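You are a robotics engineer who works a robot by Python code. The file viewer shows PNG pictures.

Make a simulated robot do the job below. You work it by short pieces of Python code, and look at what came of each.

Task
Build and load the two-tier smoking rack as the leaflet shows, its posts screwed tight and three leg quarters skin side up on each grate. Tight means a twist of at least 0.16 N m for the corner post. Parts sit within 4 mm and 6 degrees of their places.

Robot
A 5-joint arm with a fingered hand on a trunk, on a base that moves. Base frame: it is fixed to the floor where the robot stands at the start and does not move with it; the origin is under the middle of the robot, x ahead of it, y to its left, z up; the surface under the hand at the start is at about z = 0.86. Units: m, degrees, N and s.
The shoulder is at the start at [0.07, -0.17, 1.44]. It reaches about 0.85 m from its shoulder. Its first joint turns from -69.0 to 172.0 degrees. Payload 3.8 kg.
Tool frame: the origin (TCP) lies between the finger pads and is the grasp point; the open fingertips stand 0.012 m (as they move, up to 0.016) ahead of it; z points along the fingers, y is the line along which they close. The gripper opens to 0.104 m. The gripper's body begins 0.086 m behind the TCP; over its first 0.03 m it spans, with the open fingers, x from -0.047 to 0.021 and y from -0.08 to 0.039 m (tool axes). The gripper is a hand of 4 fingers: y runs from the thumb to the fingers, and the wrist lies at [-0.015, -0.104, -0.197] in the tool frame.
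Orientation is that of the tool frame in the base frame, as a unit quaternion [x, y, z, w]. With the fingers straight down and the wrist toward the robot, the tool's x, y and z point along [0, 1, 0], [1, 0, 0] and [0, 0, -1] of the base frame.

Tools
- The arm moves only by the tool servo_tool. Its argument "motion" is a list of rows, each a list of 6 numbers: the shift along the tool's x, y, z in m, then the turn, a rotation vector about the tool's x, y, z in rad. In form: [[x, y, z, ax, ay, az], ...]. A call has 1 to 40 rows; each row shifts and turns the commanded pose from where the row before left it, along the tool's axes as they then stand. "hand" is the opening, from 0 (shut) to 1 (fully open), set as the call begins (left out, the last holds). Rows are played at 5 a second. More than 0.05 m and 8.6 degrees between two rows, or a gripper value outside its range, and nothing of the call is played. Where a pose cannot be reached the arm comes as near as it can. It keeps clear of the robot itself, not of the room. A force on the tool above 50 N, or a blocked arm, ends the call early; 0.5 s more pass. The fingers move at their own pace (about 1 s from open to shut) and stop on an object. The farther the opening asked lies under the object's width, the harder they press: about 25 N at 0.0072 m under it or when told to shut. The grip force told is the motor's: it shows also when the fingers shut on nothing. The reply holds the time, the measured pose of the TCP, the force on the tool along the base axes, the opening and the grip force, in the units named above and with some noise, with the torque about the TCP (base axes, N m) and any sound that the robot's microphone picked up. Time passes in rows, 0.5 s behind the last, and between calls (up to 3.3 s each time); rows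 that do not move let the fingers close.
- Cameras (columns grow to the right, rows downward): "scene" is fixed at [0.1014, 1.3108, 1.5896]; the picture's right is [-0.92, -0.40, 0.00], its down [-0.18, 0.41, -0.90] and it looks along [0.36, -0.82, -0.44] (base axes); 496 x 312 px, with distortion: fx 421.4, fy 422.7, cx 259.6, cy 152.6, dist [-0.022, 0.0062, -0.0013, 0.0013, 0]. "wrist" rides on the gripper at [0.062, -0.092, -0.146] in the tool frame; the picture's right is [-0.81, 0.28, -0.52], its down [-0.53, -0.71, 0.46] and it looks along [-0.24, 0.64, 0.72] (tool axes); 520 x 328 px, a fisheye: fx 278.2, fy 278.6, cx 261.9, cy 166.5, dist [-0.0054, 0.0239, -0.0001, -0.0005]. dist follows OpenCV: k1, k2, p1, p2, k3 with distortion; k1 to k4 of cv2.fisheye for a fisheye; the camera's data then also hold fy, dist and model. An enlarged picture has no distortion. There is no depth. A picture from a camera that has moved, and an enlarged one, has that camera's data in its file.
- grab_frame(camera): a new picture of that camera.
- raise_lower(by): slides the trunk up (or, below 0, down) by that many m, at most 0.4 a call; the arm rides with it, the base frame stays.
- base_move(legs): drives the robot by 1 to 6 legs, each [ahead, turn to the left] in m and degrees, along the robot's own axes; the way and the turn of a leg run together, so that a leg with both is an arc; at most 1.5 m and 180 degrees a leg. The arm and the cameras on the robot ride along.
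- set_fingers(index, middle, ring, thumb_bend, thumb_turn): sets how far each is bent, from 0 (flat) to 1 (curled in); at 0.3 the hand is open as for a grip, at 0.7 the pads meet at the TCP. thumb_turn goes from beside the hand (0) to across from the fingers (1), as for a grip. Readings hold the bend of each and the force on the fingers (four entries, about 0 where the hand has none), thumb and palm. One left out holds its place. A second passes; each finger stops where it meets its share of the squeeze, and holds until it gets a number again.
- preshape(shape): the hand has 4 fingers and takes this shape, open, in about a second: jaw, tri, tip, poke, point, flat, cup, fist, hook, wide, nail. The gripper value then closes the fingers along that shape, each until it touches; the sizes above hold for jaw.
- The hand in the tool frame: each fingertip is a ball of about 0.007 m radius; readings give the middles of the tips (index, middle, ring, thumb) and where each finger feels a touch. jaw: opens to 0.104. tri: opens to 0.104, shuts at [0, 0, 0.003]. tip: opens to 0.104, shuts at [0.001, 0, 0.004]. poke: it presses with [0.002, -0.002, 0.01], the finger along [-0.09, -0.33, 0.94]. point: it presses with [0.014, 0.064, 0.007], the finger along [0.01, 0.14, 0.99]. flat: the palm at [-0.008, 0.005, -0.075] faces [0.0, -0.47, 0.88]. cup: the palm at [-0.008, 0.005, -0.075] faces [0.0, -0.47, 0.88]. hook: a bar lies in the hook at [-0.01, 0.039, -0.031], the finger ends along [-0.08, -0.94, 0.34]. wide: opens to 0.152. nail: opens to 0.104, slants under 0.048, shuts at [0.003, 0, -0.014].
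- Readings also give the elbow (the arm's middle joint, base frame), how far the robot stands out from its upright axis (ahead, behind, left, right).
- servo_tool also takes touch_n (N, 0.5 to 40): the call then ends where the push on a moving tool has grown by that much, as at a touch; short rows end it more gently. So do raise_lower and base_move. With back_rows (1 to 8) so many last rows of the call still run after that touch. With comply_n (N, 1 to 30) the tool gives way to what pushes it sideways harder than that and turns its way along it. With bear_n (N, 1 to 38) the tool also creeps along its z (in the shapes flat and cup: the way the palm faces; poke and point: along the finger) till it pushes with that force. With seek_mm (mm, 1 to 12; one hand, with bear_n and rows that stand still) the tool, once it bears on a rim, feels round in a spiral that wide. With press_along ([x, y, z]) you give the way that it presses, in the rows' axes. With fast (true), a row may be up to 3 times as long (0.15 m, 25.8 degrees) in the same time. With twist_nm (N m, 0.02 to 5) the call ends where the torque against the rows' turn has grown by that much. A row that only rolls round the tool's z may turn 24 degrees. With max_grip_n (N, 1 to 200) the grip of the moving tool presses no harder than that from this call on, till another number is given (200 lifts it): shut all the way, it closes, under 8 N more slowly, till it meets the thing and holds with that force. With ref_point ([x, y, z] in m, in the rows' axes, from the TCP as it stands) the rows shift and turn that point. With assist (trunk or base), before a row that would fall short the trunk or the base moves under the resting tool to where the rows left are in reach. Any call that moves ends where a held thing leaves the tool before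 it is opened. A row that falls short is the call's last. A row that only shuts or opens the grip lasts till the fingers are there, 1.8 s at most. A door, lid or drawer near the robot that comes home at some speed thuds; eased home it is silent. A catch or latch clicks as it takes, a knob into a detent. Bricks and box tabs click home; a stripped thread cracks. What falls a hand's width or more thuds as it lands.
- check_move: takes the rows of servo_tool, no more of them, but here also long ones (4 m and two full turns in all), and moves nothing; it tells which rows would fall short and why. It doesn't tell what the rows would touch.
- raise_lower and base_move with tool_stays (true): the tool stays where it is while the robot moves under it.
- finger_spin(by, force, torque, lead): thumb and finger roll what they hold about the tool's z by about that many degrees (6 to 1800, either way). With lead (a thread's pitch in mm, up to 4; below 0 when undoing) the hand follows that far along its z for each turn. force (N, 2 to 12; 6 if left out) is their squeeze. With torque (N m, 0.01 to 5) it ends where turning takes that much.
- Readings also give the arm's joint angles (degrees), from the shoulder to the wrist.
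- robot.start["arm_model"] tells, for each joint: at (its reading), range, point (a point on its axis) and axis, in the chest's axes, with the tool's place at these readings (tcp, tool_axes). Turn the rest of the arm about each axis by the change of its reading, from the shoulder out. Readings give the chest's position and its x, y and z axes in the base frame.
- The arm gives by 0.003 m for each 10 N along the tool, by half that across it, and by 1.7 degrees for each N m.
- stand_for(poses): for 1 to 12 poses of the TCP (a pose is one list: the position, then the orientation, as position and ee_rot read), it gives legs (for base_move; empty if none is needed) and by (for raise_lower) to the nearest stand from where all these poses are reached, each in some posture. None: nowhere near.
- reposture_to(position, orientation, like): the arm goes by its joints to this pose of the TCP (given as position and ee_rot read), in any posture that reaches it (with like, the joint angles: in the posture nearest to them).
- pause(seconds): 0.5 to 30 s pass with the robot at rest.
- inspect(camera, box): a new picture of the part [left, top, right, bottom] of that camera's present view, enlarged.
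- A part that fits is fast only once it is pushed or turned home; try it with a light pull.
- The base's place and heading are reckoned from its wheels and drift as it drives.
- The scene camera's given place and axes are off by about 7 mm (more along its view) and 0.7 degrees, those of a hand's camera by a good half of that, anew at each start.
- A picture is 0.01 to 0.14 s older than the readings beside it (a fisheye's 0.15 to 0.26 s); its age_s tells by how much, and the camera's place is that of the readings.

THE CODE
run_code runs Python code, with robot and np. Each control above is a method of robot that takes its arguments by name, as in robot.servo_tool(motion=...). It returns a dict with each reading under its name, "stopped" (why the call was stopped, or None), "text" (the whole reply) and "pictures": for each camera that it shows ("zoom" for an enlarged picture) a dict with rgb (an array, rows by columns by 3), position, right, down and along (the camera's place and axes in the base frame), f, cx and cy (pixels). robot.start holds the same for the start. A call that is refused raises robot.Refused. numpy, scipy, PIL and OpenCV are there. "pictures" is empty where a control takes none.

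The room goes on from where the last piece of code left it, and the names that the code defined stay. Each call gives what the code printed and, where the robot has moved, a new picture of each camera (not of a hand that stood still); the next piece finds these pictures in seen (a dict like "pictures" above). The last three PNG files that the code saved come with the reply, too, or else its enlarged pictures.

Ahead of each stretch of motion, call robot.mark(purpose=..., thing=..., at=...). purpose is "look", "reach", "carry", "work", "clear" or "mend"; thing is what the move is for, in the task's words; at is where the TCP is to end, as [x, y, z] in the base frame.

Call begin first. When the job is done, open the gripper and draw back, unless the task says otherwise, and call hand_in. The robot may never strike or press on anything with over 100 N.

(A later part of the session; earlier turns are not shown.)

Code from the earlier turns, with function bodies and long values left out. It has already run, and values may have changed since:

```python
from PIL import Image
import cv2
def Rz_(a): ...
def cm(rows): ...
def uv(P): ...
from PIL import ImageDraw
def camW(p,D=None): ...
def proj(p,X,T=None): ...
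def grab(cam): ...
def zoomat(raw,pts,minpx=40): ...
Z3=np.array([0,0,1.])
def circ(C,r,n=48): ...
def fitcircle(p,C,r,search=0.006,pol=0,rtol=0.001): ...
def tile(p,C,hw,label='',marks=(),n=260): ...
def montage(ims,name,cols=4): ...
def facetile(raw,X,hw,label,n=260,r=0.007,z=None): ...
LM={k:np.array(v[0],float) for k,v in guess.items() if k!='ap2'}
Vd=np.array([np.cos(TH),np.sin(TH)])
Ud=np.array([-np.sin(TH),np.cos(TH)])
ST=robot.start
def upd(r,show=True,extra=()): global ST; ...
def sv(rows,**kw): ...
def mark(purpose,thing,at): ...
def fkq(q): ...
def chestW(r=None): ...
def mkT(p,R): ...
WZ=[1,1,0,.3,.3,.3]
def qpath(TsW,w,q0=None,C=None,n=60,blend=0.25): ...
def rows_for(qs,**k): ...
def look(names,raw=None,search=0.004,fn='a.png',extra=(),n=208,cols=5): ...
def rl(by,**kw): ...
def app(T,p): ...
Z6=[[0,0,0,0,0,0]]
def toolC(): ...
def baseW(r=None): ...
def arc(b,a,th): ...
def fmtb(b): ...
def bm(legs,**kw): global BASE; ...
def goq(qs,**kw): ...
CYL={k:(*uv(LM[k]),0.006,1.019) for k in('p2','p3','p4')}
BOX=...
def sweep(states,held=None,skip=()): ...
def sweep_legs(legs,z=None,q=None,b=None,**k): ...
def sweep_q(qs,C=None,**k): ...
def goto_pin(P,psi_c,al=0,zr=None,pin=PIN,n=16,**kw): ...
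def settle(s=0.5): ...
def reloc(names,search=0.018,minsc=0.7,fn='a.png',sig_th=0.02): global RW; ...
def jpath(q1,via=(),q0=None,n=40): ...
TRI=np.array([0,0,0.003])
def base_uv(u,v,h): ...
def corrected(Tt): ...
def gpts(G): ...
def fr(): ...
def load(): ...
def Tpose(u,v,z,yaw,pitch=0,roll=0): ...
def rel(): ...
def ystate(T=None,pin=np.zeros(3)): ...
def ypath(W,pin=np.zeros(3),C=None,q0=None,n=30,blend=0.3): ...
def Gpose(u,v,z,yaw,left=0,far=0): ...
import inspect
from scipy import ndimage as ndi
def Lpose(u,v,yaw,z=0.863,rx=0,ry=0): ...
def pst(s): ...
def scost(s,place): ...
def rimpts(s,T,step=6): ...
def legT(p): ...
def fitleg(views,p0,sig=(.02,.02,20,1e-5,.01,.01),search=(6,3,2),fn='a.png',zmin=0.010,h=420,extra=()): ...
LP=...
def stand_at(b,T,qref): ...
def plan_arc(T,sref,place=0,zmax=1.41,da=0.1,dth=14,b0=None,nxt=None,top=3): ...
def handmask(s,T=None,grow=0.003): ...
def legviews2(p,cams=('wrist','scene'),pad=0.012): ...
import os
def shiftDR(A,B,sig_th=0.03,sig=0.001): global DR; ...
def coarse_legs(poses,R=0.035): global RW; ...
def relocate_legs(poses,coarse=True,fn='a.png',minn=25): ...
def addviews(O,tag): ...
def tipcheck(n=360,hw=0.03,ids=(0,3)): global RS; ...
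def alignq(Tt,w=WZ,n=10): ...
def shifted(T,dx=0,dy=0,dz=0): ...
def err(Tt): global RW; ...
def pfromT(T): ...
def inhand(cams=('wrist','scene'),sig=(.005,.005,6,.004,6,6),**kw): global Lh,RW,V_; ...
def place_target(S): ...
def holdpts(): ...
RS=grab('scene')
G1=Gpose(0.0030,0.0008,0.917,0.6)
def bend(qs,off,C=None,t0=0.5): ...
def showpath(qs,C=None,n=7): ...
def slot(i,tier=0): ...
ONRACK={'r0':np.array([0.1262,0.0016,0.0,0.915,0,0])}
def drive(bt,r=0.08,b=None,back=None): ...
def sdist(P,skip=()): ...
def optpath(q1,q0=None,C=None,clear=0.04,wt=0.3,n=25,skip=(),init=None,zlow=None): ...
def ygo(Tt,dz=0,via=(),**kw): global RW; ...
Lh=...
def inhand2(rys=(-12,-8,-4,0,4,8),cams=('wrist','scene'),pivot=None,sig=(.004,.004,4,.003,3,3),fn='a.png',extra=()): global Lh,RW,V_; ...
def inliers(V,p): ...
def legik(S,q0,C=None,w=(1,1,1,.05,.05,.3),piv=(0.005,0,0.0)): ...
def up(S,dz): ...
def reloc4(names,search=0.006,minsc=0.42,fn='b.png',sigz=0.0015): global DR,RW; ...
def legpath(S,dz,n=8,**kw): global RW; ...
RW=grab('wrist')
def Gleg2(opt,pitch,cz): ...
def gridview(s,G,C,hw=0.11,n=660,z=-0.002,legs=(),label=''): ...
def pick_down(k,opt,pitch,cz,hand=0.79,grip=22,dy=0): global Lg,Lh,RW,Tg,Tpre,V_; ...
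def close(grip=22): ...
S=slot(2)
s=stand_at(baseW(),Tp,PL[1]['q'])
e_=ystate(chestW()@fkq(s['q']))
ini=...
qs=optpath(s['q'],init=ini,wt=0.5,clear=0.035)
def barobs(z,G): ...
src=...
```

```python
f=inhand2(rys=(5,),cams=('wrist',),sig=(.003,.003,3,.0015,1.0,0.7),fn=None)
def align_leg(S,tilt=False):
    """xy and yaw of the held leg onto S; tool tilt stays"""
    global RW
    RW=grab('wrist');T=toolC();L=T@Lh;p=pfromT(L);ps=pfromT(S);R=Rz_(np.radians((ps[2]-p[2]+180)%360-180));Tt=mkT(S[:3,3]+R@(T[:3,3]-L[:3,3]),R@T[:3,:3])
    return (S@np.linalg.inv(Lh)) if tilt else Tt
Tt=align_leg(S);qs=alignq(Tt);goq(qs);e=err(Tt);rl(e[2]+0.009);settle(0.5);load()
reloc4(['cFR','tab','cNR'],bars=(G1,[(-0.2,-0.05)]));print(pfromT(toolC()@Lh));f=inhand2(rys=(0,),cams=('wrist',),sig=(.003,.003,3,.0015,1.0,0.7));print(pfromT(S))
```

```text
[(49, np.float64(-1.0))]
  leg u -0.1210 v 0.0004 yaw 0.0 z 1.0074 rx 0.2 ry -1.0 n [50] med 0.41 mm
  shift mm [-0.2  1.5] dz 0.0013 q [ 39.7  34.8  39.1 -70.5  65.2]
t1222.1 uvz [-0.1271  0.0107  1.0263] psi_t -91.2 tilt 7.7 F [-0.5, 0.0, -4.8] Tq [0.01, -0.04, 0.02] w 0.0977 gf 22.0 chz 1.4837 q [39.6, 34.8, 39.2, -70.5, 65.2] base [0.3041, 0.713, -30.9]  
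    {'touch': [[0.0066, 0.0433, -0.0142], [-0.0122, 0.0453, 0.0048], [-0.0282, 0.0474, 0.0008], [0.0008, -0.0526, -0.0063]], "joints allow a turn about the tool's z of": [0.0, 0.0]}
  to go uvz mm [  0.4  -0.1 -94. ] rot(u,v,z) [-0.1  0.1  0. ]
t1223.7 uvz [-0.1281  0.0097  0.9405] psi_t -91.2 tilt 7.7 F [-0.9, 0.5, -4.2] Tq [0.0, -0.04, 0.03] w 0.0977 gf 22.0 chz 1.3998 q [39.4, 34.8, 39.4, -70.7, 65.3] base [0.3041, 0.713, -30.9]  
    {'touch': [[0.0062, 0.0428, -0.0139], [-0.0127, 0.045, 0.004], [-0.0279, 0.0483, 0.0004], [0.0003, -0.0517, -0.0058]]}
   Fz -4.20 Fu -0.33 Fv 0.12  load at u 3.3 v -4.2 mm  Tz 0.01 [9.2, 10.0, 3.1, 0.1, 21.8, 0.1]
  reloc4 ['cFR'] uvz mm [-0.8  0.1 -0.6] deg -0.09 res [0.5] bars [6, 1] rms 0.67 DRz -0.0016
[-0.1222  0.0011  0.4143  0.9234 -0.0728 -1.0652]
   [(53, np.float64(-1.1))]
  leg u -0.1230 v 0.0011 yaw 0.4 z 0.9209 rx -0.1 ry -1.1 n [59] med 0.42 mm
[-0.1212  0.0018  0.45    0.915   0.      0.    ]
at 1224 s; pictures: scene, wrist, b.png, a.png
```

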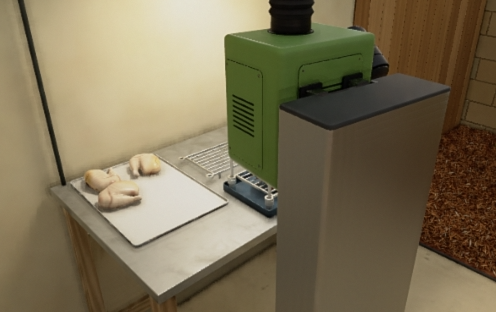

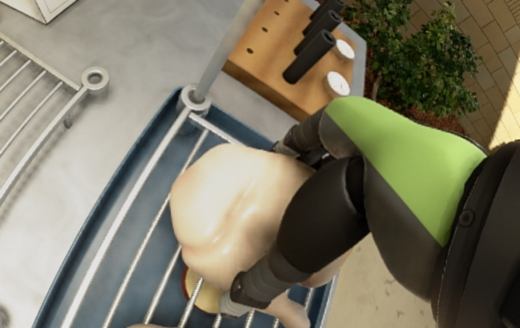

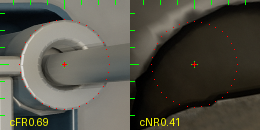

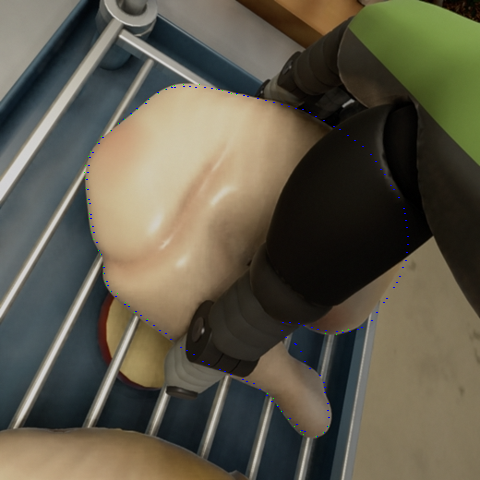

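```python
r=rl(-0.012,touch_n=5);settle(0.5);load();RW=grab('wrist');print(pfromT(toolC()@Lh))
if ST['mean force'][2]>-3:
    mark('clear','leg quarter',toolC()[:3,3]+[0,0,0.09]);r=sv(Z6*3,hand=0.725);rel();HELD=np.zeros((0,3));r=rl(1.485-ST['chest position'][2]);settle(0.5)
    reloc4(['cFR','tab','cNR'],bars=(G1,[(-0.2,-0.05)]));p0=pfromT(S);V_=legviews2(p0,('wrist',));f=fitleg(V_,p0,h=480,search=(5,3,2,2))
```

```text
t1225.7 uvz [-0.1291  0.0099  0.9333] psi_t -91.4 tilt 7.5 F [0.2, -0.4, -1.3] Tq [0.03, 0.01, 0.04] w 0.0979 gf 22.3 chz 1.3871 q [39.3, 35.0, 40.6, -72.0, 65.2] base [0.3041, 0.713, -30.9] STOP: the force on the tool changed by as much as was asked; the commanded pose is now the measured one
    {'touch': [[0.0051, 0.0428, -0.0146], [-0.0118, 0.0445, 0.0035], [-0.0275, 0.0471, 0.0005], [0.0008, -0.0516, -0.006]]}
   Fz -1.29 Fu -0.03 Fv -0.09  load at u 3.0 v 24.3 mm  Tz 0.03 [10.4, 10.2, 2.7, 0.1, 22.6, 0.1]
[-0.1242  0.002   0.274   0.9138 -0.0762 -1.2296]
t1228.9 uvz [-0.1296  0.0108  0.9327] psi_t -91.4 tilt 7.6 F [0.2, 0.0, 0.6] Tq [0.01, 0.02, 0.01] w 0.1073 gf 0.0 chz 1.3872 q [39.7, 35.0, 39.8, -71.4, 65.1] base [0.3041, 0.713, -30.9]  
    {'mean force': [-0.13, -0.14, 0.01], "joints allow a turn about the tool's z of": [0.0, 0.0]}
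   Fu -0.2 Fv -0.1 Fz 0.0 [0.0, 0.1, 0.0, 0.1, 0.3, 0.0] None [[0.0054, 0.0583, 0.003], [-0.0004, -0.0634, 0.0002]]
t1230.6 uvz [-0.1291  0.0116  1.0285] psi_t -91.3 tilt 7.7 F [0.4, 0.0, -0.8] Tq [-0.01, 0.0, 0.0] w 0.1073 gf 0.1 chz 1.4857 q [39.9, 34.9, 39.2, -70.9, 65.0] base [0.3041, 0.713, -30.9]  
  reloc4 ['cFR'] uvz mm [ 0.9 -0.4  1.5] deg -0.09 res [0.7] bars [2, 2] rms 0.52 DRz -0.0002
  leg u -0.1196 v 0.0006 yaw 0.9 z 0.9150 rx 0.0 ry 0.0 n [70] med 0.36 mm
at 1231 s; pictures: scene, wrist, b.png, a.png
```

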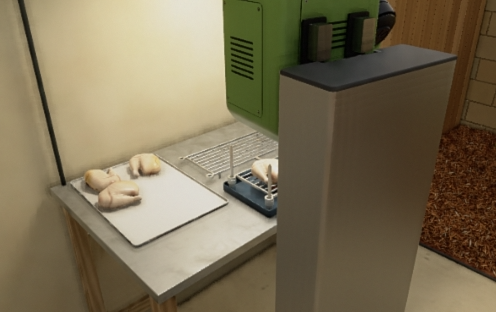

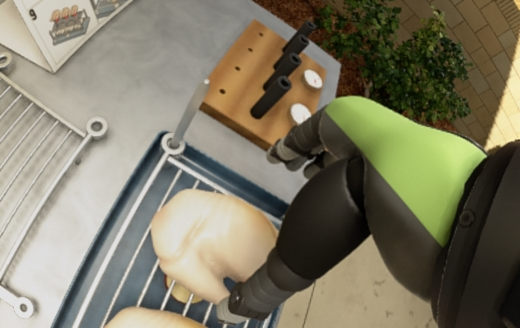

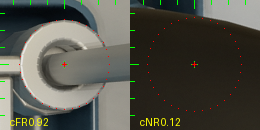

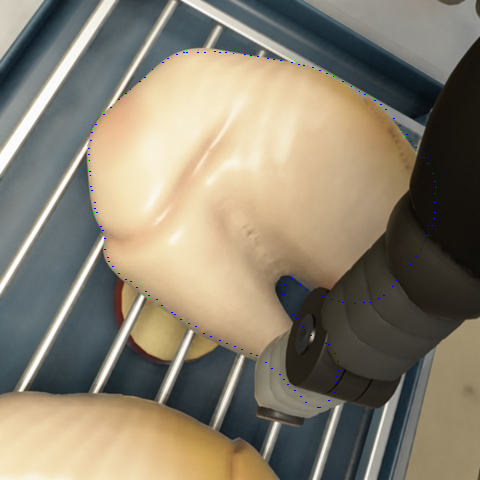

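```python
ONRACK['r2']=f;BOX['leg2']=(-0.177,-0.064,-0.07,0.072,0.975);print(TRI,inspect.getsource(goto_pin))
def Tat(P,psi,pin): T=Tpose(0,0,0,psi);T[:3,3]=np.array(P)-T[:3,:3]@pin;return T
PINT=np.array([-0.002,0.0,-0.003])   # dial top centre in the tool frame
res=[]
for psi in(95,105):
    Tg=Tat(LM['th1'],psi,PINT);Tp=Tat(LM['tab']+[0,0,0.015],psi,PINT)
    for bu in(-0.25,-0.2,-0.15,-0.1):
        for bv in(-0.62,-0.58,-0.54):
            o=[]
            for T,hs in((Tg,range(5,56,4)),(Tp,range(45,95,4))):
                c=[stand_at(base_uv(bu,bv,h),T,np.array([-55,105,95,20,65.])) for h in hs];c=[s for s in c if s and s['z']<1.38];o.append(min(c,key=lambda s:scost(s,1)) if c else None)
            if all(o): res.append((scost(o[0],1)+scost(o[1],1)+0.003*abs(o[0]['h']-o[1]['h']),psi,o))
res.sort(key=lambda a:a[0])
for c,psi,o in res[:12:2]: print('%.2f'%c,psi);print('   ',pst(o[0]));print('   ',pst(o[1]))
```

```text
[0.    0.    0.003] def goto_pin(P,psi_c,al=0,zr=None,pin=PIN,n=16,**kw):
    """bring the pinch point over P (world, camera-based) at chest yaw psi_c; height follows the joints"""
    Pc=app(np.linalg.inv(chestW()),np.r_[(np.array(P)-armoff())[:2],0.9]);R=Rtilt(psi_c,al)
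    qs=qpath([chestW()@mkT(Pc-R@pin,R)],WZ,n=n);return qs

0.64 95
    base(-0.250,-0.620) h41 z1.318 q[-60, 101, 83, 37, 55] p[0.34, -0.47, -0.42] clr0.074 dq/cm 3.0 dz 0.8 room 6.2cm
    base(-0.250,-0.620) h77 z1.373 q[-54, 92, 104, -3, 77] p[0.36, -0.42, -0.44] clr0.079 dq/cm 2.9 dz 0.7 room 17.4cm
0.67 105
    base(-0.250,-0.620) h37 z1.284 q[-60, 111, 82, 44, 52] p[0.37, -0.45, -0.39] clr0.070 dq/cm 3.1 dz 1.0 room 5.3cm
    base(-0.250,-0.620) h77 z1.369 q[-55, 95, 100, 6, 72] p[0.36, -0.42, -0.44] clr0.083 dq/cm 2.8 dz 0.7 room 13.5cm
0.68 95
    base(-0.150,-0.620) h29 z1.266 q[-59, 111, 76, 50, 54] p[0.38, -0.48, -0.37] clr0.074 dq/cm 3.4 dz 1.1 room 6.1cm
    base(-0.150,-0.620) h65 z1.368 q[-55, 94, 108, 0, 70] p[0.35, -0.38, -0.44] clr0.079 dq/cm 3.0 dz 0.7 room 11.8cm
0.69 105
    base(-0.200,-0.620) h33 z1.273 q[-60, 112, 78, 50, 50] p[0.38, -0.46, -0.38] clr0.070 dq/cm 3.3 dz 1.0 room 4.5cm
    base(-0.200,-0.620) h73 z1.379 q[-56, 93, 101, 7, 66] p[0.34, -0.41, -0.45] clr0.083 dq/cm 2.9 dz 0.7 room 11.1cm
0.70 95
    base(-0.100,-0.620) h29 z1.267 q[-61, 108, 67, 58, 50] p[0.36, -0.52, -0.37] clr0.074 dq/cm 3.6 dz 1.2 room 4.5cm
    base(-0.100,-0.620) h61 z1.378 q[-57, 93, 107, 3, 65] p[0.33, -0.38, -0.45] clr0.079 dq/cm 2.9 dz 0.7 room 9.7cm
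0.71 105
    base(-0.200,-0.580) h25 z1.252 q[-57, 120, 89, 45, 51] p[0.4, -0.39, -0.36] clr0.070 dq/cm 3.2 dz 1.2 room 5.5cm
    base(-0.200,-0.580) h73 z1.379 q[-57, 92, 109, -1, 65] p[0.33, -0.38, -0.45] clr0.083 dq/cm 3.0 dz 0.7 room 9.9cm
at 1231 s; pictures: none, as the robot has not moved
```

```python
PSI=100;Tg=Tat(LM['th1'],PSI,PINT);bt=base_uv(-0.17,-0.60,27);S1=stand_at(bt,Tg,np.array([-58,114,82,48,53.]));print(pst(S1))
VIAS=[np.array(v,float) for v in[(-46,90,100,-6,76),(-25,58,100,-46,78),(0,44,88,-70,74),(22,38,65,-78,69)]]
ini=jpath(S1['q'],via=VIAS[::-1],n=50);qs=optpath(S1['q'],init=ini,wt=0.15,clear=0.035);cl=sweep_q(qs);showpath(qs,n=7);print(cm(rows_for(qs))[:60],len(rows_for(qs)))
L=drive(bt,0.08,back=True);b=sweep_legs(L,q=S1['q'])
```

```text
base(-0.170,-0.600) h27 z1.264 q[-59, 115, 82, 48, 52] p[0.39, -0.44, -0.37] clr0.072 dq/cm 3.3 dz 1.1 room 5.5cm
  clearance [('hand', 'leg2', 0.019), ('hand', 'PNR', 0.033), ('hand', 'PFR', 0.036), ('hand', 'leg1', 0.041)]
    [ -0.127   0.011   1.031 -91.492  -7.732] tilt 8 [ 40.  35.  40. -71.  65.]
    [ -0.153   0.002   1.023 -73.809   8.051] tilt 10 [ 21.  39.  57. -54.  63.]
    [ -0.148  -0.023   1.033 -51.888  20.895] tilt 21 [  2.  46.  72. -34.  62.]
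    [ -0.121  -0.056   1.054 -23.637  25.693] tilt 26 [-16.  58.  80. -13.  61.]
    [-0.081 -0.085  1.078  7.034 20.051] tilt 23 [-32.  74.  84.   7.  60.]
    [-0.034 -0.105  1.099 35.951  8.86 ] tilt 14 [-46.  93.  84.  27.  57.]
    [ 0.024 -0.121  1.116 67.246  0.015] tilt 0 [-59. 115.  82.  48.  52.]
every row is in reach
fingertips at the last pose, as now be 28
  legs [[-0.134, 95.665], [-0.518, 0.0], [-0.088, -62.911]] -> uv [-0.17 -0.6 ] head_t 27.0 base/column clear [0.0775 0.2906]
  clearance [('hand', 'PNL', 0.075), ('hand', 'PFR', 0.075), ('hand', 'PFL', 0.075), ('hand', 'PNR', 0.078)]
at 1231 s; pictures: scene, wrist
```

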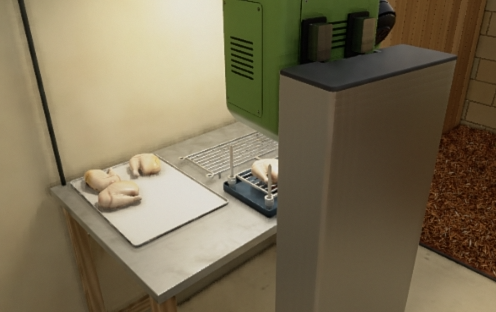

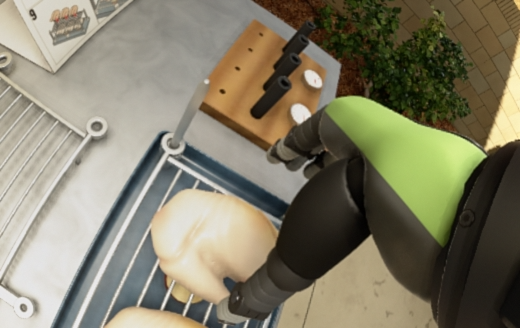

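```python
mark('reach','thermometer',Tg[:3,3]);upd(robot.preshape(shape='tri'));r=goq(qs,hand=0.56,max_grip_n=8)
if not r['stopped']:
    bm(L);settle(0.5);fr()
    o=reloc(['cNR','cFR','tab','cNL','th1','sp1'],search=0.035,minsc=0.5,fn='b.png');print(fmtb(baseW()))
```

```text
t1232.0 uvz [-0.129   0.0096  1.0315] psi_t -91.4 tilt 7.7 F [0.2, -0.5, -0.5] Tq [-0.02, 0.01, -0.02] w 0.0983 gf 0.0 chz 1.4857 q [39.7, 34.9, 39.5, -71.2, 65.1] base [0.3041, 0.713, -30.9]  
t1238.0 uvz [ 0.0223 -0.1231  1.116 ] psi_t 67.4 tilt 0.2 F [-0.5, -0.4, -0.6] Tq [0.01, 0.01, -0.01] w 0.058 gf 0.0 chz 1.4873 q [-58.7, 114.5, 81.5, 47.7, 51.3] base [0.3041, 0.713, -30.9]  
    {"joints allow a turn about the tool's z of": [0.0, 0.0]}
t1248.1 uvz [-0.362  -0.041   1.1157] psi_t 101.5 tilt 0.2 F [-0.1, 0.0, 0.8] Tq [-0.01, 0.01, 0.03] w 0.0581 gf 0.0 chz 1.4865 q [-58.7, 114.5, 81.6, 47.5, 51.4] base [-0.0955, 0.1688, 3.1]  
uv [-0.1645 -0.5944] head_t 28.5
   bend [0.48, 0.48, 0.95, 0.47, 0.99] ff [0.1, 0.0, 0.0, 0.0, 0.0, 0.1] 
   tips [[0.0081, 0.0358, 0.0033], [-0.0094, 0.036, 0.0034], [-0.0251, -0.0068, -0.0559], [-0.0004, -0.0366, 0.0032]] 
   touch None
  using ['cNR', 'tab', 'th1', 'sp1']
reloc shift mm [ 18.  -12.2] deg 0.92 res mm [-0.7  0.5  0.3 -1.1  0.3  0.1  0.2  0.5]
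uv [-0.177  -0.5742] head_t 29.5
at 1249 s; pictures: scene, wrist, b.png
```

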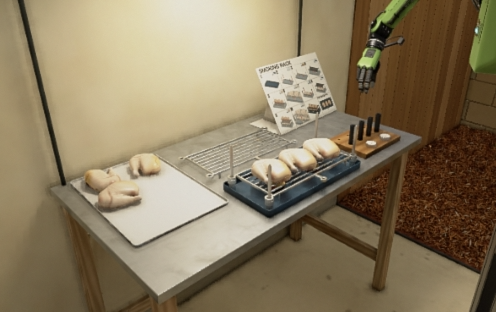

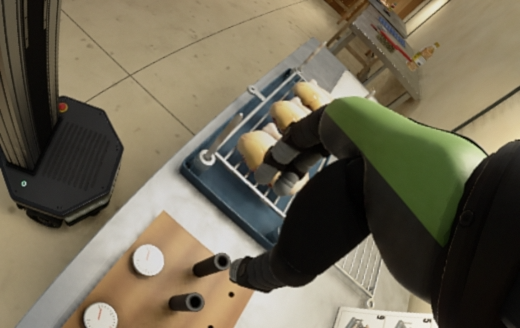

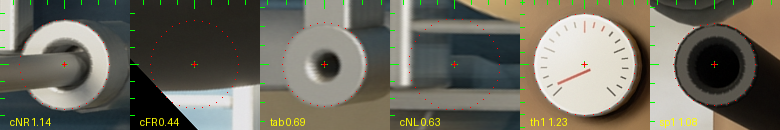

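```python
ims=[]
for i in range(3):
    p0=pfromT(slot(i));p0[1]+=0.0004;V_=legviews2(p0,('scene',));print(np.round(p0[:3],4),np.round(ONRACK['r%d'%i][:3],4),end='');f=fitleg(V_,p0,h=312,search=(5,3,2,2),fn='t.png');ims.append(Image.open('t.png').copy())
montage(ims,'a.png',3);os.remove('t.png')
o=look(['cNL','cFL','cNR','cFR','tab'],raw=RS,search=0.004,n=190,cols=9,fn='b.png')
```

```text
[ 0.1268 -0.0002  0.45  ] [0.1262 0.0016 0.    ]  leg u 0.1272 v 0.0024 yaw -2.1 z 0.9150 rx -0.0 ry -0.0 n [30] med 0.48 mm
[0.0028 0.0008 0.45  ] [ 0.0052  0.0002 -2.    ]  leg u 0.0057 v -0.0009 yaw -3.0 z 0.9150 rx 0.0 ry -0.0 n [37] med 0.57 mm
[-0.1212  0.0018  0.45  ] [-0.1196  0.0006  0.8661]  leg u -0.1167 v -0.0036 yaw 1.7 z 0.9150 rx 0.0 ry -0.0 n [30] med 0.49 mm
cNL d(u,v) mm [0.4 1.6] r 13.4 sc 0.81
cFL d(u,v) mm [-0.6  0.9] r 13.4 sc 0.60
cNR d(u,v) mm [ 0.3 -1. ] r 13.7 sc 0.62
cFR d(u,v) mm [-3.7 -1.5] r 12.9 sc 0.22
tab d(u,v) mm [0.7 0.5] r 11.0 sc 0.69
at 1249 s; pictures: a.png, b.png
```

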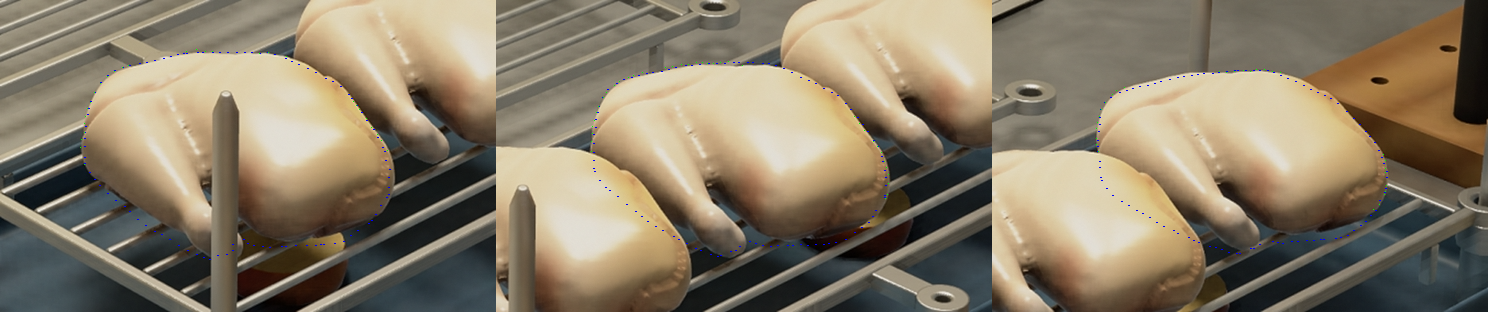

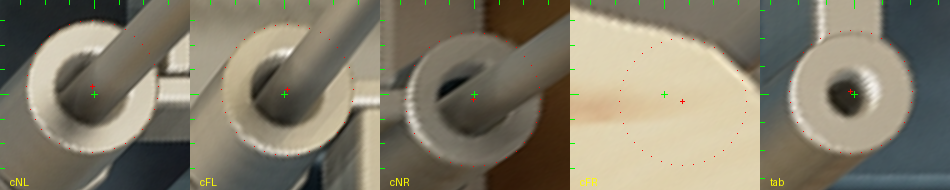

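```python
RS=grab('scene');SPOT=np.array([-0.0138,0.0052,0.037]);KNOB=np.array([-0.043,-0.042,0.02])
PS=[slot(0),slot(1),slot(2),Lpose(*LP['c6']),Lpose(*LP['c3'])];ims=[];FT=[]
for X in(SPOT,KNOB):
    for T in PS:
        im,f_=facetile(RS,app(T,X),0.02,'',n=320,r=0);d=ImageDraw.Draw(im);d.line([150,159.5,169,159.5],fill=(0,0,255));d.line([159.5,150,159.5,169],fill=(0,0,255));ims.append(im);FT.append(f_)
montage(ims,'a.png',5)
```

```text
at 1249 s; pictures: a.png
```

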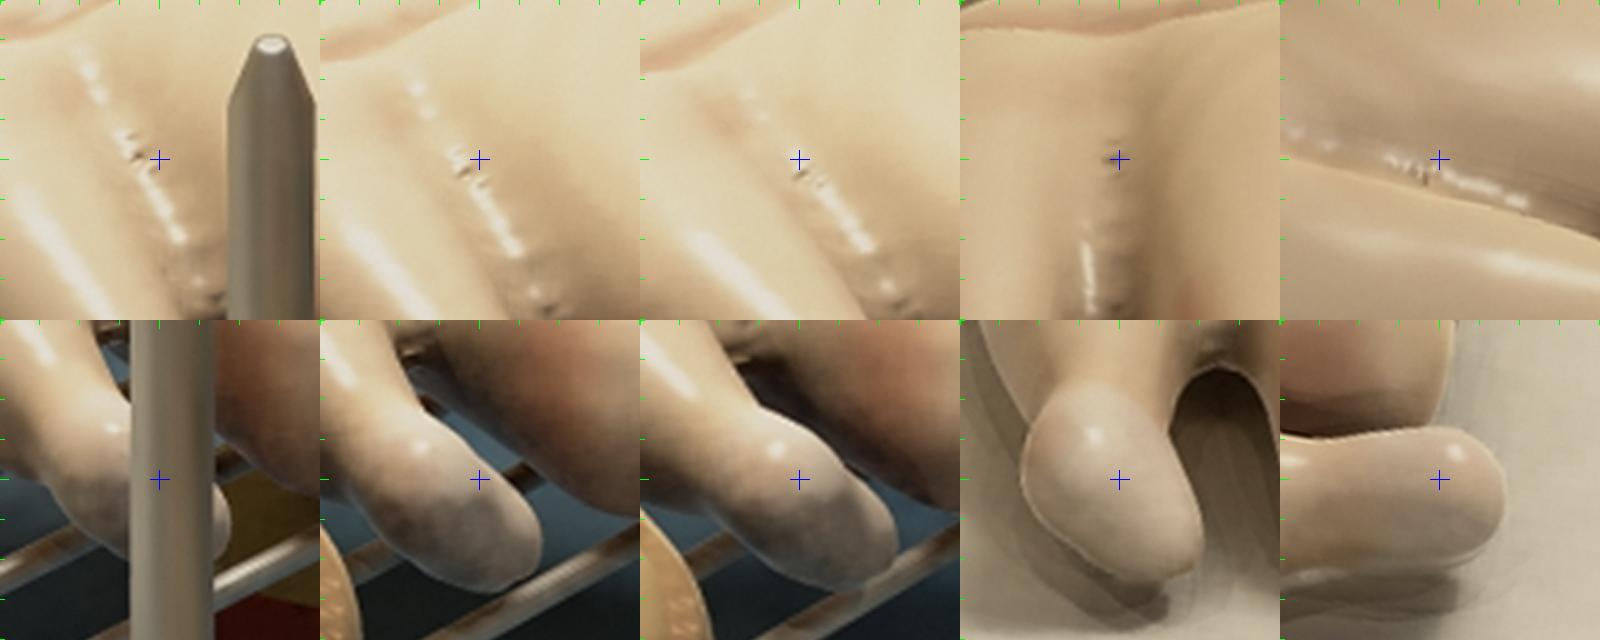

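```python
PINT=np.array([-0.0005,0.0007,-0.0022]);Tg=Tat(LM['th1'],PSI,PINT);RW=grab('wrist');qs=alignq(Tg);sweep_q(qs)
C=chestW().copy();C[2,3]-=(C@fkq(qs[-1]))[2,3]-Tg[2,3];sweep([(C,qs[-1])],skip=('th1','board','table'))
goq(qs);e=err(Tg);rl(e[2]+0.03);settle(0.5)
reloc4(['cNR','tab','th1','th2'],sigz=0.001);err(Tg)
RS=grab('scene');im,f_=facetile(RS,LM['th1']+[0,0,0.01],0.06,'',n=520,r=0);im.save('a.png')
```

```text
shift mm [-16.4 -32.4] dz -0.0357 q [-61.5 109.6  84.9  42.1  48.1]
  clearance [('hand', 'sp2', 0.106), ('hand', 'PNR', 0.106), ('hand', 'sp3', 0.106), ('hand', 'sp1', 0.106)]
  clearance [('hand', 'sp2', 0.005), ('arm', 'sp2', 0.007), ('hand', 'th2', 0.009), ('hand', 'sp3', 0.01)]
t1249.7 uvz [-0.3802 -0.05    1.0803] psi_t 100.1 tilt 0.2 F [-0.3, -0.5, 0.2] Tq [-0.01, -0.01, -0.03] w 0.0581 gf 0.2 chz 1.4871 q [-61.4, 109.7, 85.2, 42.0, 48.0] base [-0.0954, 0.1688, 3.1]  
    {"joints allow a turn about the tool's z of": [0.0, 0.0]}
  to go uvz mm [  -0.1    1.3 -186. ] rot(u,v,z) [ 0.1 -0.1 -0.2]
t1252.0 uvz [-0.3805 -0.0494  0.9249] psi_t 100.1 tilt 0.1 F [0.2, -0.8, 0.3] Tq [0.02, -0.02, 0.0] w 0.0581 gf 0.1 chz 1.3301 q [-61.4, 109.7, 85.1, 42.1, 48.1] base [-0.0954, 0.1688, 3.1]  
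  reloc4 ['cNR', 'tab', 'th1'] uvz mm [0.6 0.5 0.4] deg 0.09 res [1.  0.7 0.4] bars [0, 0] rms 0.00 DRz 0.0002
  to go uvz mm [ -2.   -0.8 -28.2] rot(u,v,z) [ 0.  -0.2 -0.3]
at 1253 s; pictures: scene, wrist, b.png, a.png
```

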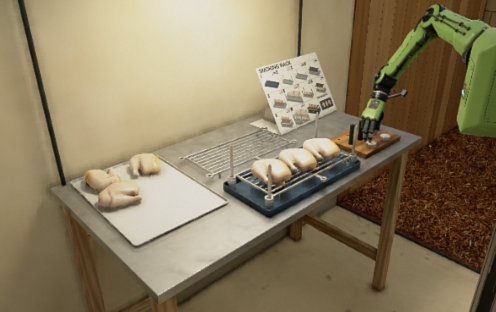

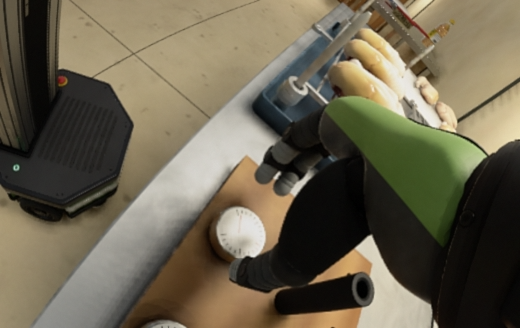

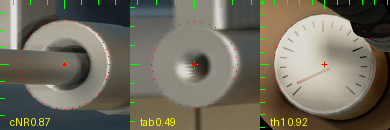

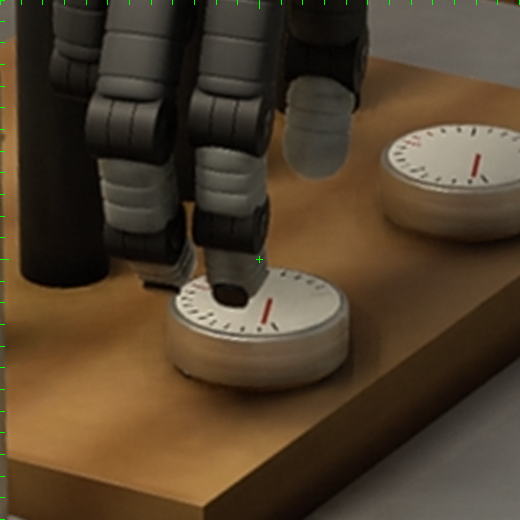

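```python
qs=alignq(Tg);goq(qs);e=err(Tg);r=rl(e[2],touch_n=2.5);settle(0.5);e=err(Tg);rel()
if abs(e[2])<0.0025:
    r=sv(Z6*5,hand=0.0,max_grip_n=8);rel();fr()
def facepic(P,hw=0.045,n=420,marks=()):
    global RS
    RS=grab('scene');im,f_=facetile(RS,P,hw,'',n=n,r=0);T=camW(RS);o=T[:3,3];dd=(P-o)/np.linalg.norm(P-o);ex=np.cross(dd,Z3);ex/=np.linalg.norm(ex);ey=np.cross(dd,ex);s=n/(2*hw);c=(n-1)/2;L=np.linalg.norm(P-o);d=ImageDraw.Draw(im)
    for Q in marks: q=(Q-o)*L/((Q-o)@dd);x,y=c+q@ex*s,c+q@ey*s;d.line([x-4,y,x+4,y],fill=(255,0,0));d.line([x,y-4,x,y+4],fill=(255,0,0))
    return im
def dial(search=0.004,hw=0.03):
    global RW,PINT
    RW=grab('wrist');T=toolC();C=app(T,PINT);z=zoomat(RW,circ(C,hw));Cn,rn,sc=fitcircle(z,C,0.020,search=search,pol=0,rtol=0.0005)
    PINT=app(np.linalg.inv(T),Cn);print('  dial uvz',np.round(np.r_[uv(Cn[:2]),Cn[2]],4),'r %.1f sc %.2f'%(rn*1e3,sc),'pin',np.round(PINT*1e3,1));return tile(z,Cn,hw,'',[(Cn,rn)],n=420)
RW=grab('wrist');PINT=app(np.linalg.inv(toolC()),LM['th1']);montage([dial(),facepic(LM['th1'])],'a.png')
```

```text
shift mm [-2.  -0.8] dz -0.0017 q [-61.6 109.5  85.   41.8  48.1]
t1253.1 uvz [-0.3826 -0.0507  0.9219] psi_t 99.6 tilt 0.3 F [0.1, -0.2, -0.1] Tq [0.0, 0.01, 0.01] w 0.0581 gf 0.0 chz 1.33 q [-61.5, 109.3, 84.9, 42.0, 48.1] base [-0.0955, 0.1688, 3.1]  
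    {"joints allow a turn about the tool's z of": [0.0, 0.0]}
  to go uvz mm [ -0.1   0.7 -28.2] rot(u,v,z) [ 0.1 -0.2  0.3]
t1255.3 uvz [-0.3826 -0.0518  0.8941] psi_t 99.7 tilt 0.2 F [0.2, 0.3, 0.7] Tq [-0.01, -0.04, 0.02] w 0.0581 gf 0.0 chz 1.3019 q [-61.5, 109.3, 85.0, 41.9, 48.0] base [-0.0955, 0.1688, 3.1]  
  to go uvz mm [ 0.5 -0.1  0.2] rot(u,v,z) [ 0.2 -0.2  0.3]
   Fu -0.1 Fv 0.0 Fz -0.2 [0.0, 0.0, 0.1, 0.0, 0.1, 0.0] None [[0.0081, 0.0358, 0.0033], [-0.0004, -0.0366, 0.0032]]
t1258.2 uvz [-0.3823 -0.0518  0.8943] psi_t 99.7 tilt 0.3 F [0.9, 0.3, 0.2] Tq [0.02, -0.02, 0.03] w 0.0355 gf 8.3 chz 1.3021 q [-61.5, 109.2, 85.0, 41.9, 48.0] base [-0.0954, 0.1688, 3.1]  
    {'mean force': [0.14, 0.43, 0.09], 'touch': [[0.008, 0.0187, 0.0039], [-0.0069, 0.019, 0.0037], None, [-0.0002, -0.0207, 0.0034]], "joints allow a turn about the tool's z of": [0.0, 0.0]}
   Fu 0.4 Fv -0.1 Fz 0.1 [3.3, 4.1, 0.1, 0.1, 6.6, 0.0] [[0.008, 0.0187, 0.0039], [-0.0069, 0.019, 0.0037], None, [-0.0002, -0.0207, 0.0034]] [[0.0083, 0.0229, 0.0039], [-0.0001, -0.0266, 0.0026]]
   bend [0.58, 0.57, 1.0, 0.55, 1.0] ff [3.3, 4.1, 0.1, 0.1, 6.6, 0.0] 
   tips [[0.0083, 0.0229, 0.0039], [-0.0088, 0.0244, 0.0045], [-0.0257, -0.0049, -0.065], [-0.0001, -0.0266, 0.0026]] 
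   touch [[0.008, 0.0187, 0.0039], [-0.0069, 0.019, 0.0037], None, [-0.0002, -0.0207, 0.0034]]
  dial uvz [-0.3823 -0.049   0.8977] r 20.6 sc 0.65 pin [-1.5  0.3 -2.5]
at 1258 s; pictures: scene, wrist, a.png
```

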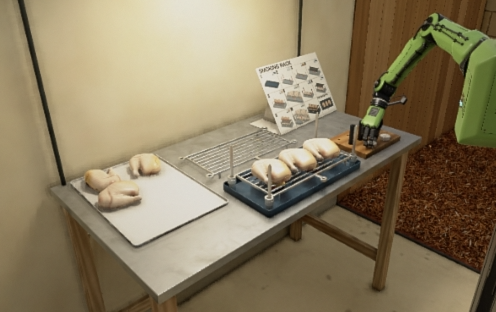

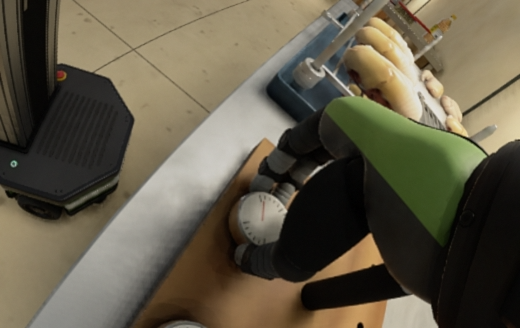

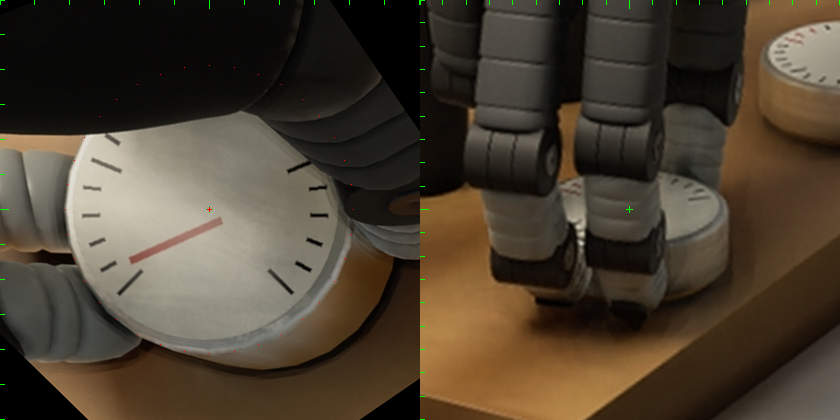

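```python
PINT=np.array([-0.0003,0.0001,-0.0028]);Tp=Tat(LM['tab']+[0,0,0.0147],ystate(toolC())[3],PINT);PSI=ystate(toolC())[3];mark('carry','thermometer',Tp[:3,3])
r=rl(1.485-ST['chest position'][2]);settle(0.5);load();fr();RW=grab('wrist');T=toolC()
montage([dial(),facepic(app(T,PINT+[0,0,0.012]),marks=[app(T,PINT+[0,0,h]) for h in(0.0147,0.025,0.035)])],'a.png')
```

```text
t1260.9 uvz [-0.383  -0.0506  1.0773] psi_t 99.7 tilt 0.1 F [0.4, -0.2, 0.2] Tq [0.01, -0.03, -0.02] w 0.0354 gf 7.3 chz 1.4839 q [-61.6, 109.3, 85.1, 41.8, 48.0] base [-0.0955, 0.1688, 3.1]  
    {'touch': [[0.0066, 0.0182, 0.0049], [-0.0067, 0.019, 0.0037], None, [-0.0004, -0.0205, 0.0025]]}
   Fz -0.41 Fu -0.03 Fv 0.27  load at u -10.6 v -76.4 mm  Tz -0.03 [3.3, 3.9, 0.0, 0.0, 7.0, 0.0]
   bend [0.58, 0.57, 1.0, 0.55, 1.0] ff [3.3, 3.9, 0.0, 0.0, 7.0, 0.0] 
   tips [[0.0083, 0.0229, 0.0039], [-0.0088, 0.0244, 0.0045], [-0.0257, -0.0049, -0.065], [-0.0001, -0.0266, 0.0026]] 
   touch [[0.0067, 0.0181, 0.0035], [-0.0068, 0.0191, 0.0041], None, [-0.0002, -0.0202, 0.0032]]
  dial uvz [-0.3811 -0.051   1.0815] r 19.6 sc 0.66 pin [-1.1  0.9 -2.8]
at 1261 s; pictures: scene, wrist, a.png
```

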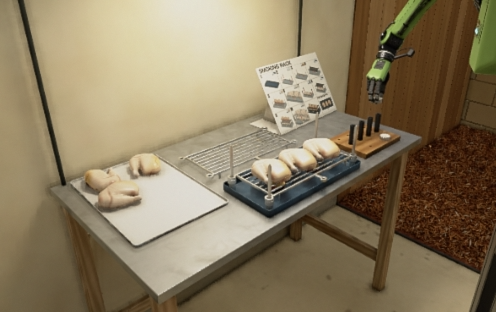

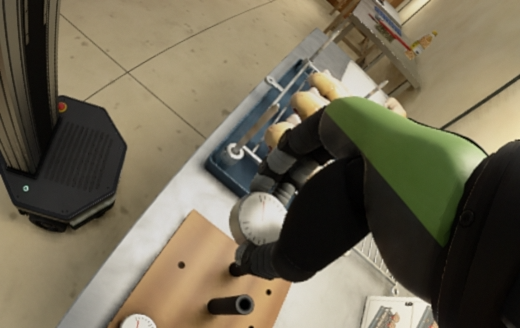

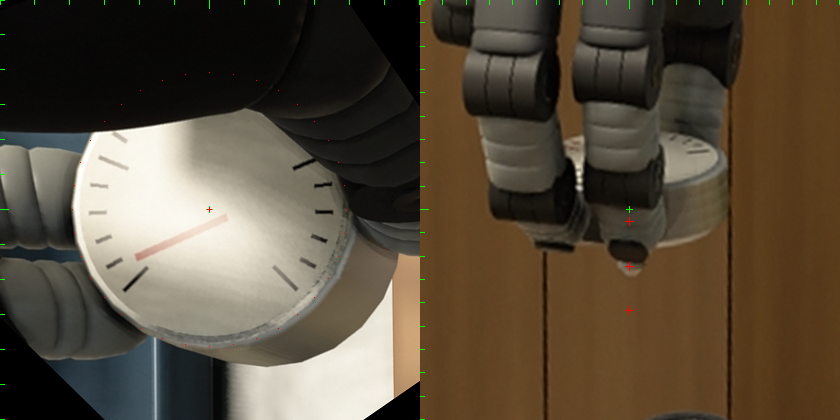

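```python
CYL.pop('th1');PINT=np.array([-0.0007,0.0005,-0.0028]);HELD=np.array([PINT+[0,0,0.027]]);Tp=Tat(LM['tab']+[0,0,0.0145],PSI+0.3,PINT)
sref=stand_at(arc(baseW(),0,40),Tp,np.array([-55,94,108,0,70.]));c=plan_arc(Tp,sref,place=1,zmax=1.385,da=0.04,dth=12,top=2);S2=c[0];b=sweep_legs(S2['legs'])
bm(S2['legs']);settle(0.5);o=reloc(['cNL','cFL','tab','cNR','gNL'],search=0.02,minsc=0.5,fn='b.png')
s=stand_at(baseW(),Tp,S2['q']);print(pst(s));qs=qpath([mkT(np.r_[corrected(Tp)[:2,3],1.05],corrected(Tp)[:3,:3])],WZ,n=30);sweep_q(qs);showpath(qs,n=4);print(cm(rows_for(qs))[:40])
```

```text
[[0.0, 35.2]] base(-0.176,-0.575) h64 z1.343 q[-55, 100, 117, -6, 71] p[0.35, -0.33, -0.41] clr0.080 dq/cm 3.3 dz 0.9 room 10.3cm cost 0.42
   [[0.0, 37.6]] base(-0.176,-0.575) h67 z1.359 q[-56, 96, 115, -6, 69] p[0.34, -0.35, -0.43] clr0.080 dq/cm 3.2 dz 0.8 room 10.2cm cost 0.42
  legs [[0.0, 35.2]] -> uv [-0.1765 -0.5748] head_t 64.8 base/column clear [0.2833 0.334 ]
  clearance [('hand', 'PNR', 0.036), ('hand', 'PFR', 0.04), ('held', 'PNR', 0.071), ('held', 'leg1', 0.077)]
t1263.9 uvz [-0.0491 -0.027   1.0778] psi_t 134.3 tilt 0.2 F [0.0, 0.6, -0.5] Tq [0.01, 0.03, 0.01] w 0.0354 gf 8.1 chz 1.4868 q [-61.8, 109.5, 85.2, 41.4, 48.1] base [-0.0971, 0.1697, 37.8]  
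    {'touch': [[0.0073, 0.0179, 0.0037], [-0.0074, 0.018, 0.0039], None, [0.0006, -0.0211, 0.0031]]}
uv [-0.1776 -0.5742] head_t 64.1
  using ['cFL', 'tab', 'cNR', 'gNL']
reloc shift mm [1.3 6.3] deg 0.87 res mm [-0.1 -0.1  0.5 -0.   0.4  0.4 -0.7 -0.3]
base(-0.181,-0.572) h64 z1.340 q[-54, 101, 117, -7, 72] p[0.35, -0.33, -0.41] clr0.080 dq/cm 3.4 dz 0.9 room 10.4cm
  clearance [('held', 'leg1', 0.066), ('held', 'leg2', 0.077), ('hand', 'leg1', 0.079), ('hand', 'leg0', 0.079)]
    [ -0.045  -0.026   1.078 135.063  -0.268] tilt 0 [-62. 110.  85.  41.  48.]
    [ -0.031  -0.057   1.068 124.122  -0.184] tilt 0 [-59. 106.  95.  27.  55.]
    [ -0.015  -0.091   1.065 111.965  -0.089] tilt 0 [-57. 102. 106.  11.  63.]
    [ 0.    -0.124  1.074 99.809  0.003] tilt 0 [-54. 100. 117.  -7.  72.]
every row is in reach
fingertips at the
at 1264 s; pictures: scene, wrist, b.png
```

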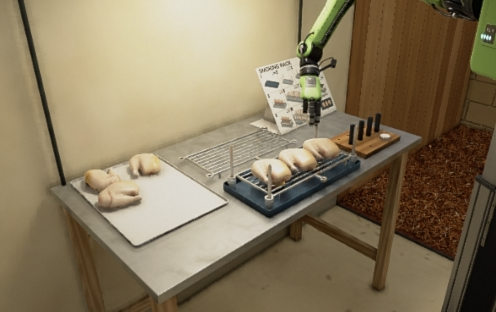

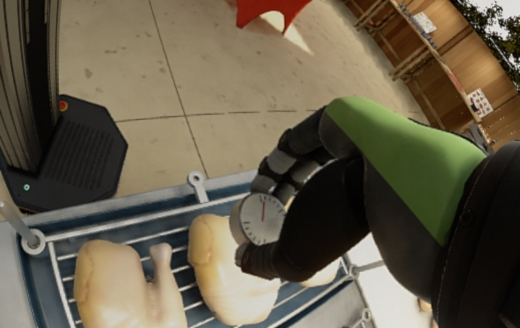

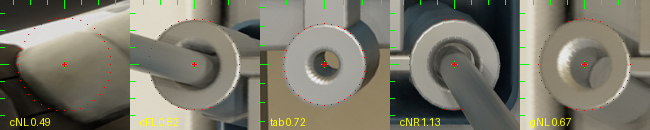

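```python
G1=Gpose(0.0031,0.0009,0.917,0.35)
for k,P in gpts(G1).items(): LM['c'+k if k!='tab' else 'tab']=P
reloc4(['cNR','tab','cFL'],bars=(G1,[(-0.2,-0.05)]),fn=None);p0=pfromT(slot(2));p0[1]+=0.0004;print(p0[:3]);V_=legviews2(p0,('wrist',));f=fitleg(V_,p0,h=360,search=(5,3,2,2),fn='b.png')
Tp=Tat(LM['tab']+[0,0,0.0145],PSI+0.3,PINT);qs=alignq(Tp,n=30);goq(qs);e=err(Tp);rl(e[2]+0.045);settle(0.5)
reloc4(['cNL','tab','cFL'],fn='c.png',sigz=0.001);err(Tp);T=toolC()
montage([facepic(LM['tab']+[0,0,0.025],marks=[app(T,PINT+[0,0,0.026]),LM['tab']])],'a.png')
```

```text
reloc4 ['cNR', 'tab', 'cFL'] uvz mm [-0.  -0.3 -0. ] deg -0.24 res [0.3 0.3 0.3] bars [9, 4] rms 0.33 DRz 0.0002
[-0.1212  0.0016  0.45  ]
  leg u -0.1203 v -0.0007 yaw -0.0 z 0.9150 rx -0.0 ry 0.0 n [142] med 0.38 mm
  shift mm [ 46.4 -97.6] dz -0.0037 q [-54.4 100.5 117.3  -6.7  71.8]
t1266.3 uvz [ 0.0012 -0.1236  1.0733] psi_t 99.9 tilt 0.1 F [0.1, 0.5, 0.0] Tq [-0.04, -0.03, -0.02] w 0.035 gf 8.3 chz 1.4863 q [-54.4, 100.1, 117.0, -6.3, 71.6] base [-0.0972, 0.1696, 37.7]  
    {'touch': [[0.0071, 0.018, 0.0038], [-0.007, 0.0193, 0.0039], None, [0.0004, -0.0208, 0.0035]], "joints allow a turn about the tool's z of": [10.0, -10.0]}
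  to go uvz mm [   1.3   -0.6 -146.1] rot(u,v,z) [-0.1 -0.3  0.1]
t1268.0 uvz [ 0.0008 -0.1226  0.9741] psi_t 99.9 tilt 0.2 F [-1.0, 0.7, -0.7] Tq [-0.02, -0.05, 0.04] w 0.035 gf 8.2 chz 1.3846 q [-54.4, 100.3, 116.9, -6.2, 71.7] base [-0.0972, 0.1696, 37.7]  
    {'touch': [[0.0067, 0.0177, 0.0045], [-0.0073, 0.0193, 0.0044], None, [0.0014, -0.021, 0.0028]]}
  reloc4 ['tab'] uvz mm [ 2.2  1.3 -0.2] deg 0.00 res [0.] bars [0, 0] rms 0.00 DRz 0.0000
  to go uvz mm [ -2.7  -2.1 -44.6] rot(u,v,z) [-0.2 -0.1  0. ]
at 1268 s; pictures: scene, wrist, b.png, c.png, a.png
```

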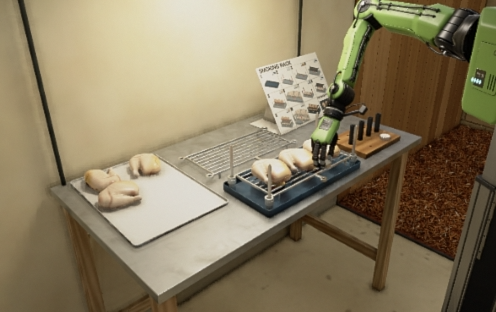

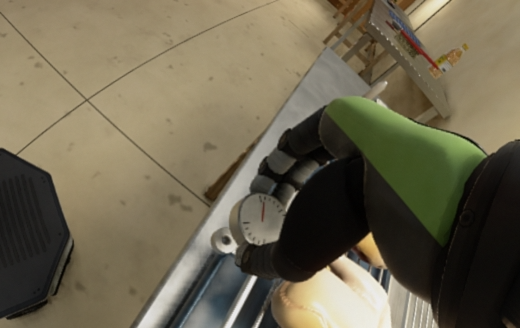

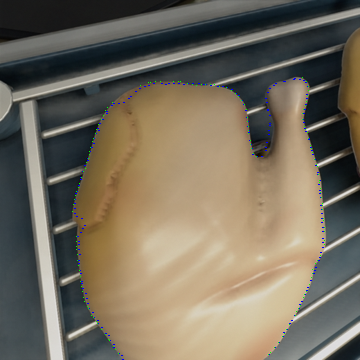

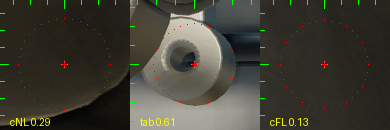

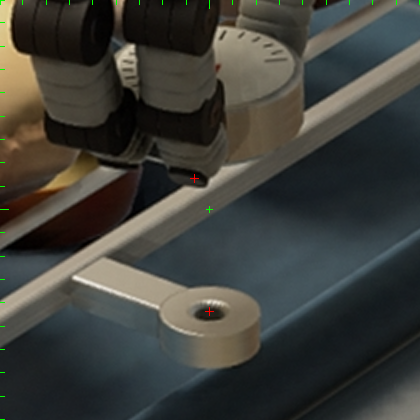

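```python
c=LM['tab'][:2];shiftDR([c+0.0035*Ud+0.0022*Vd],[c]);RW=grab('wrist');z=zoomat(RW,circ(LM['tab'],0.018));Cn,rn,sc=fitcircle(z,LM['tab'],0.011,search=0.0012,pol=0,rtol=0.0003);print(1e3*(uv(Cn[:2])-uv(c)),rn,sc)
e=err(Tp);T=toolC();montage([tile(z,LM['tab'],0.016,'',[(Cn,rn),(Cn,0.0052)],n=420),facepic(LM['tab']+[0,0,0.025],marks=[app(T,ST['fingertips'][0]),app(T,PINT+[0,0,0.026]),LM['tab']])],'a.png')
```

```text
shift uv mm [-3.5 -2.2] deg 0.00 res mm [0. 0.]
[ 0.5318 -0.4845] 0.010984581364556755 0.5176204972951397
  to go uvz mm [  0.8   0.1 -44.6] rot(u,v,z) [-0.2 -0.1  0. ]
at 1268 s; pictures: a.png
```

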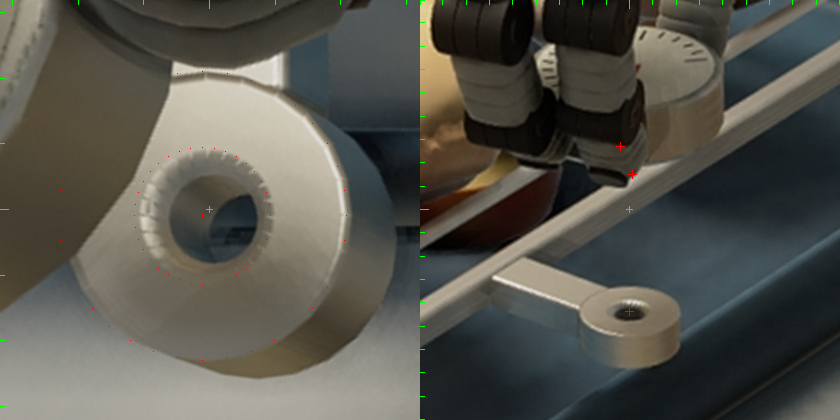

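```python
rl(e[2]+0.017);r=rl(-0.020,touch_n=2.5);settle(0.5);err(Tp);rel();T=toolC()
montage([dial(),facepic(LM['tab']+[0,0,0.005],marks=[LM['tab']+[0,0,0.0145]])],'a.png')
```

```text
t1269.5 uvz [ 0.0009 -0.1241  0.9456] psi_t 99.9 tilt 0.2 F [-0.2, -0.3, -0.5] Tq [0.04, -0.03, 0.02] w 0.035 gf 8.1 chz 1.3588 q [-54.3, 100.3, 117.0, -6.2, 71.7] base [-0.0972, 0.1696, 37.7]  
    {'touch': [[0.0073, 0.0179, 0.0041], [-0.0068, 0.0184, 0.0043], None, [0.0009, -0.0205, 0.003]]}
t1270.8 uvz [ 0.002  -0.1242  0.94  ] psi_t 99.9 tilt 0.2 F [0.2, 1.1, -0.2] Tq [0.01, -0.03, -0.01] w 0.0341 gf 8.0 chz 1.3508 q [-54.3, 100.2, 117.0, -6.2, 71.7] base [-0.0971, 0.1696, 37.8] STOP: the force on the tool changed by as much as was asked; the commanded pose is now the measured one
    {'touch': [[0.0073, 0.0177, 0.0038], [-0.0076, 0.0195, 0.0038], None, [0.0017, -0.0202, 0.0033]]}
  to go uvz mm [  0.5  -1.  -10.9] rot(u,v,z) [-0.1 -0.2 -0. ]
   Fu 0.6 Fv -0.3 Fz 0.3 [3.0, 3.9, 0.0, 0.1, 6.8, 0.0] [[0.0071, 0.0178, 0.0045], [-0.0079, 0.0185, 0.0033], None, [0.0013, -0.0211, 0.0025]] [[0.0094, 0.0229, 0.0038], [0.0001, -0.0275, 0.0035]]
  dial uvz [ 0.0023 -0.1229  0.9424] r 19.4 sc 0.52 pin [-1.   0.9 -2.8]
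at 1271 s; pictures: scene, wrist, a.png
```

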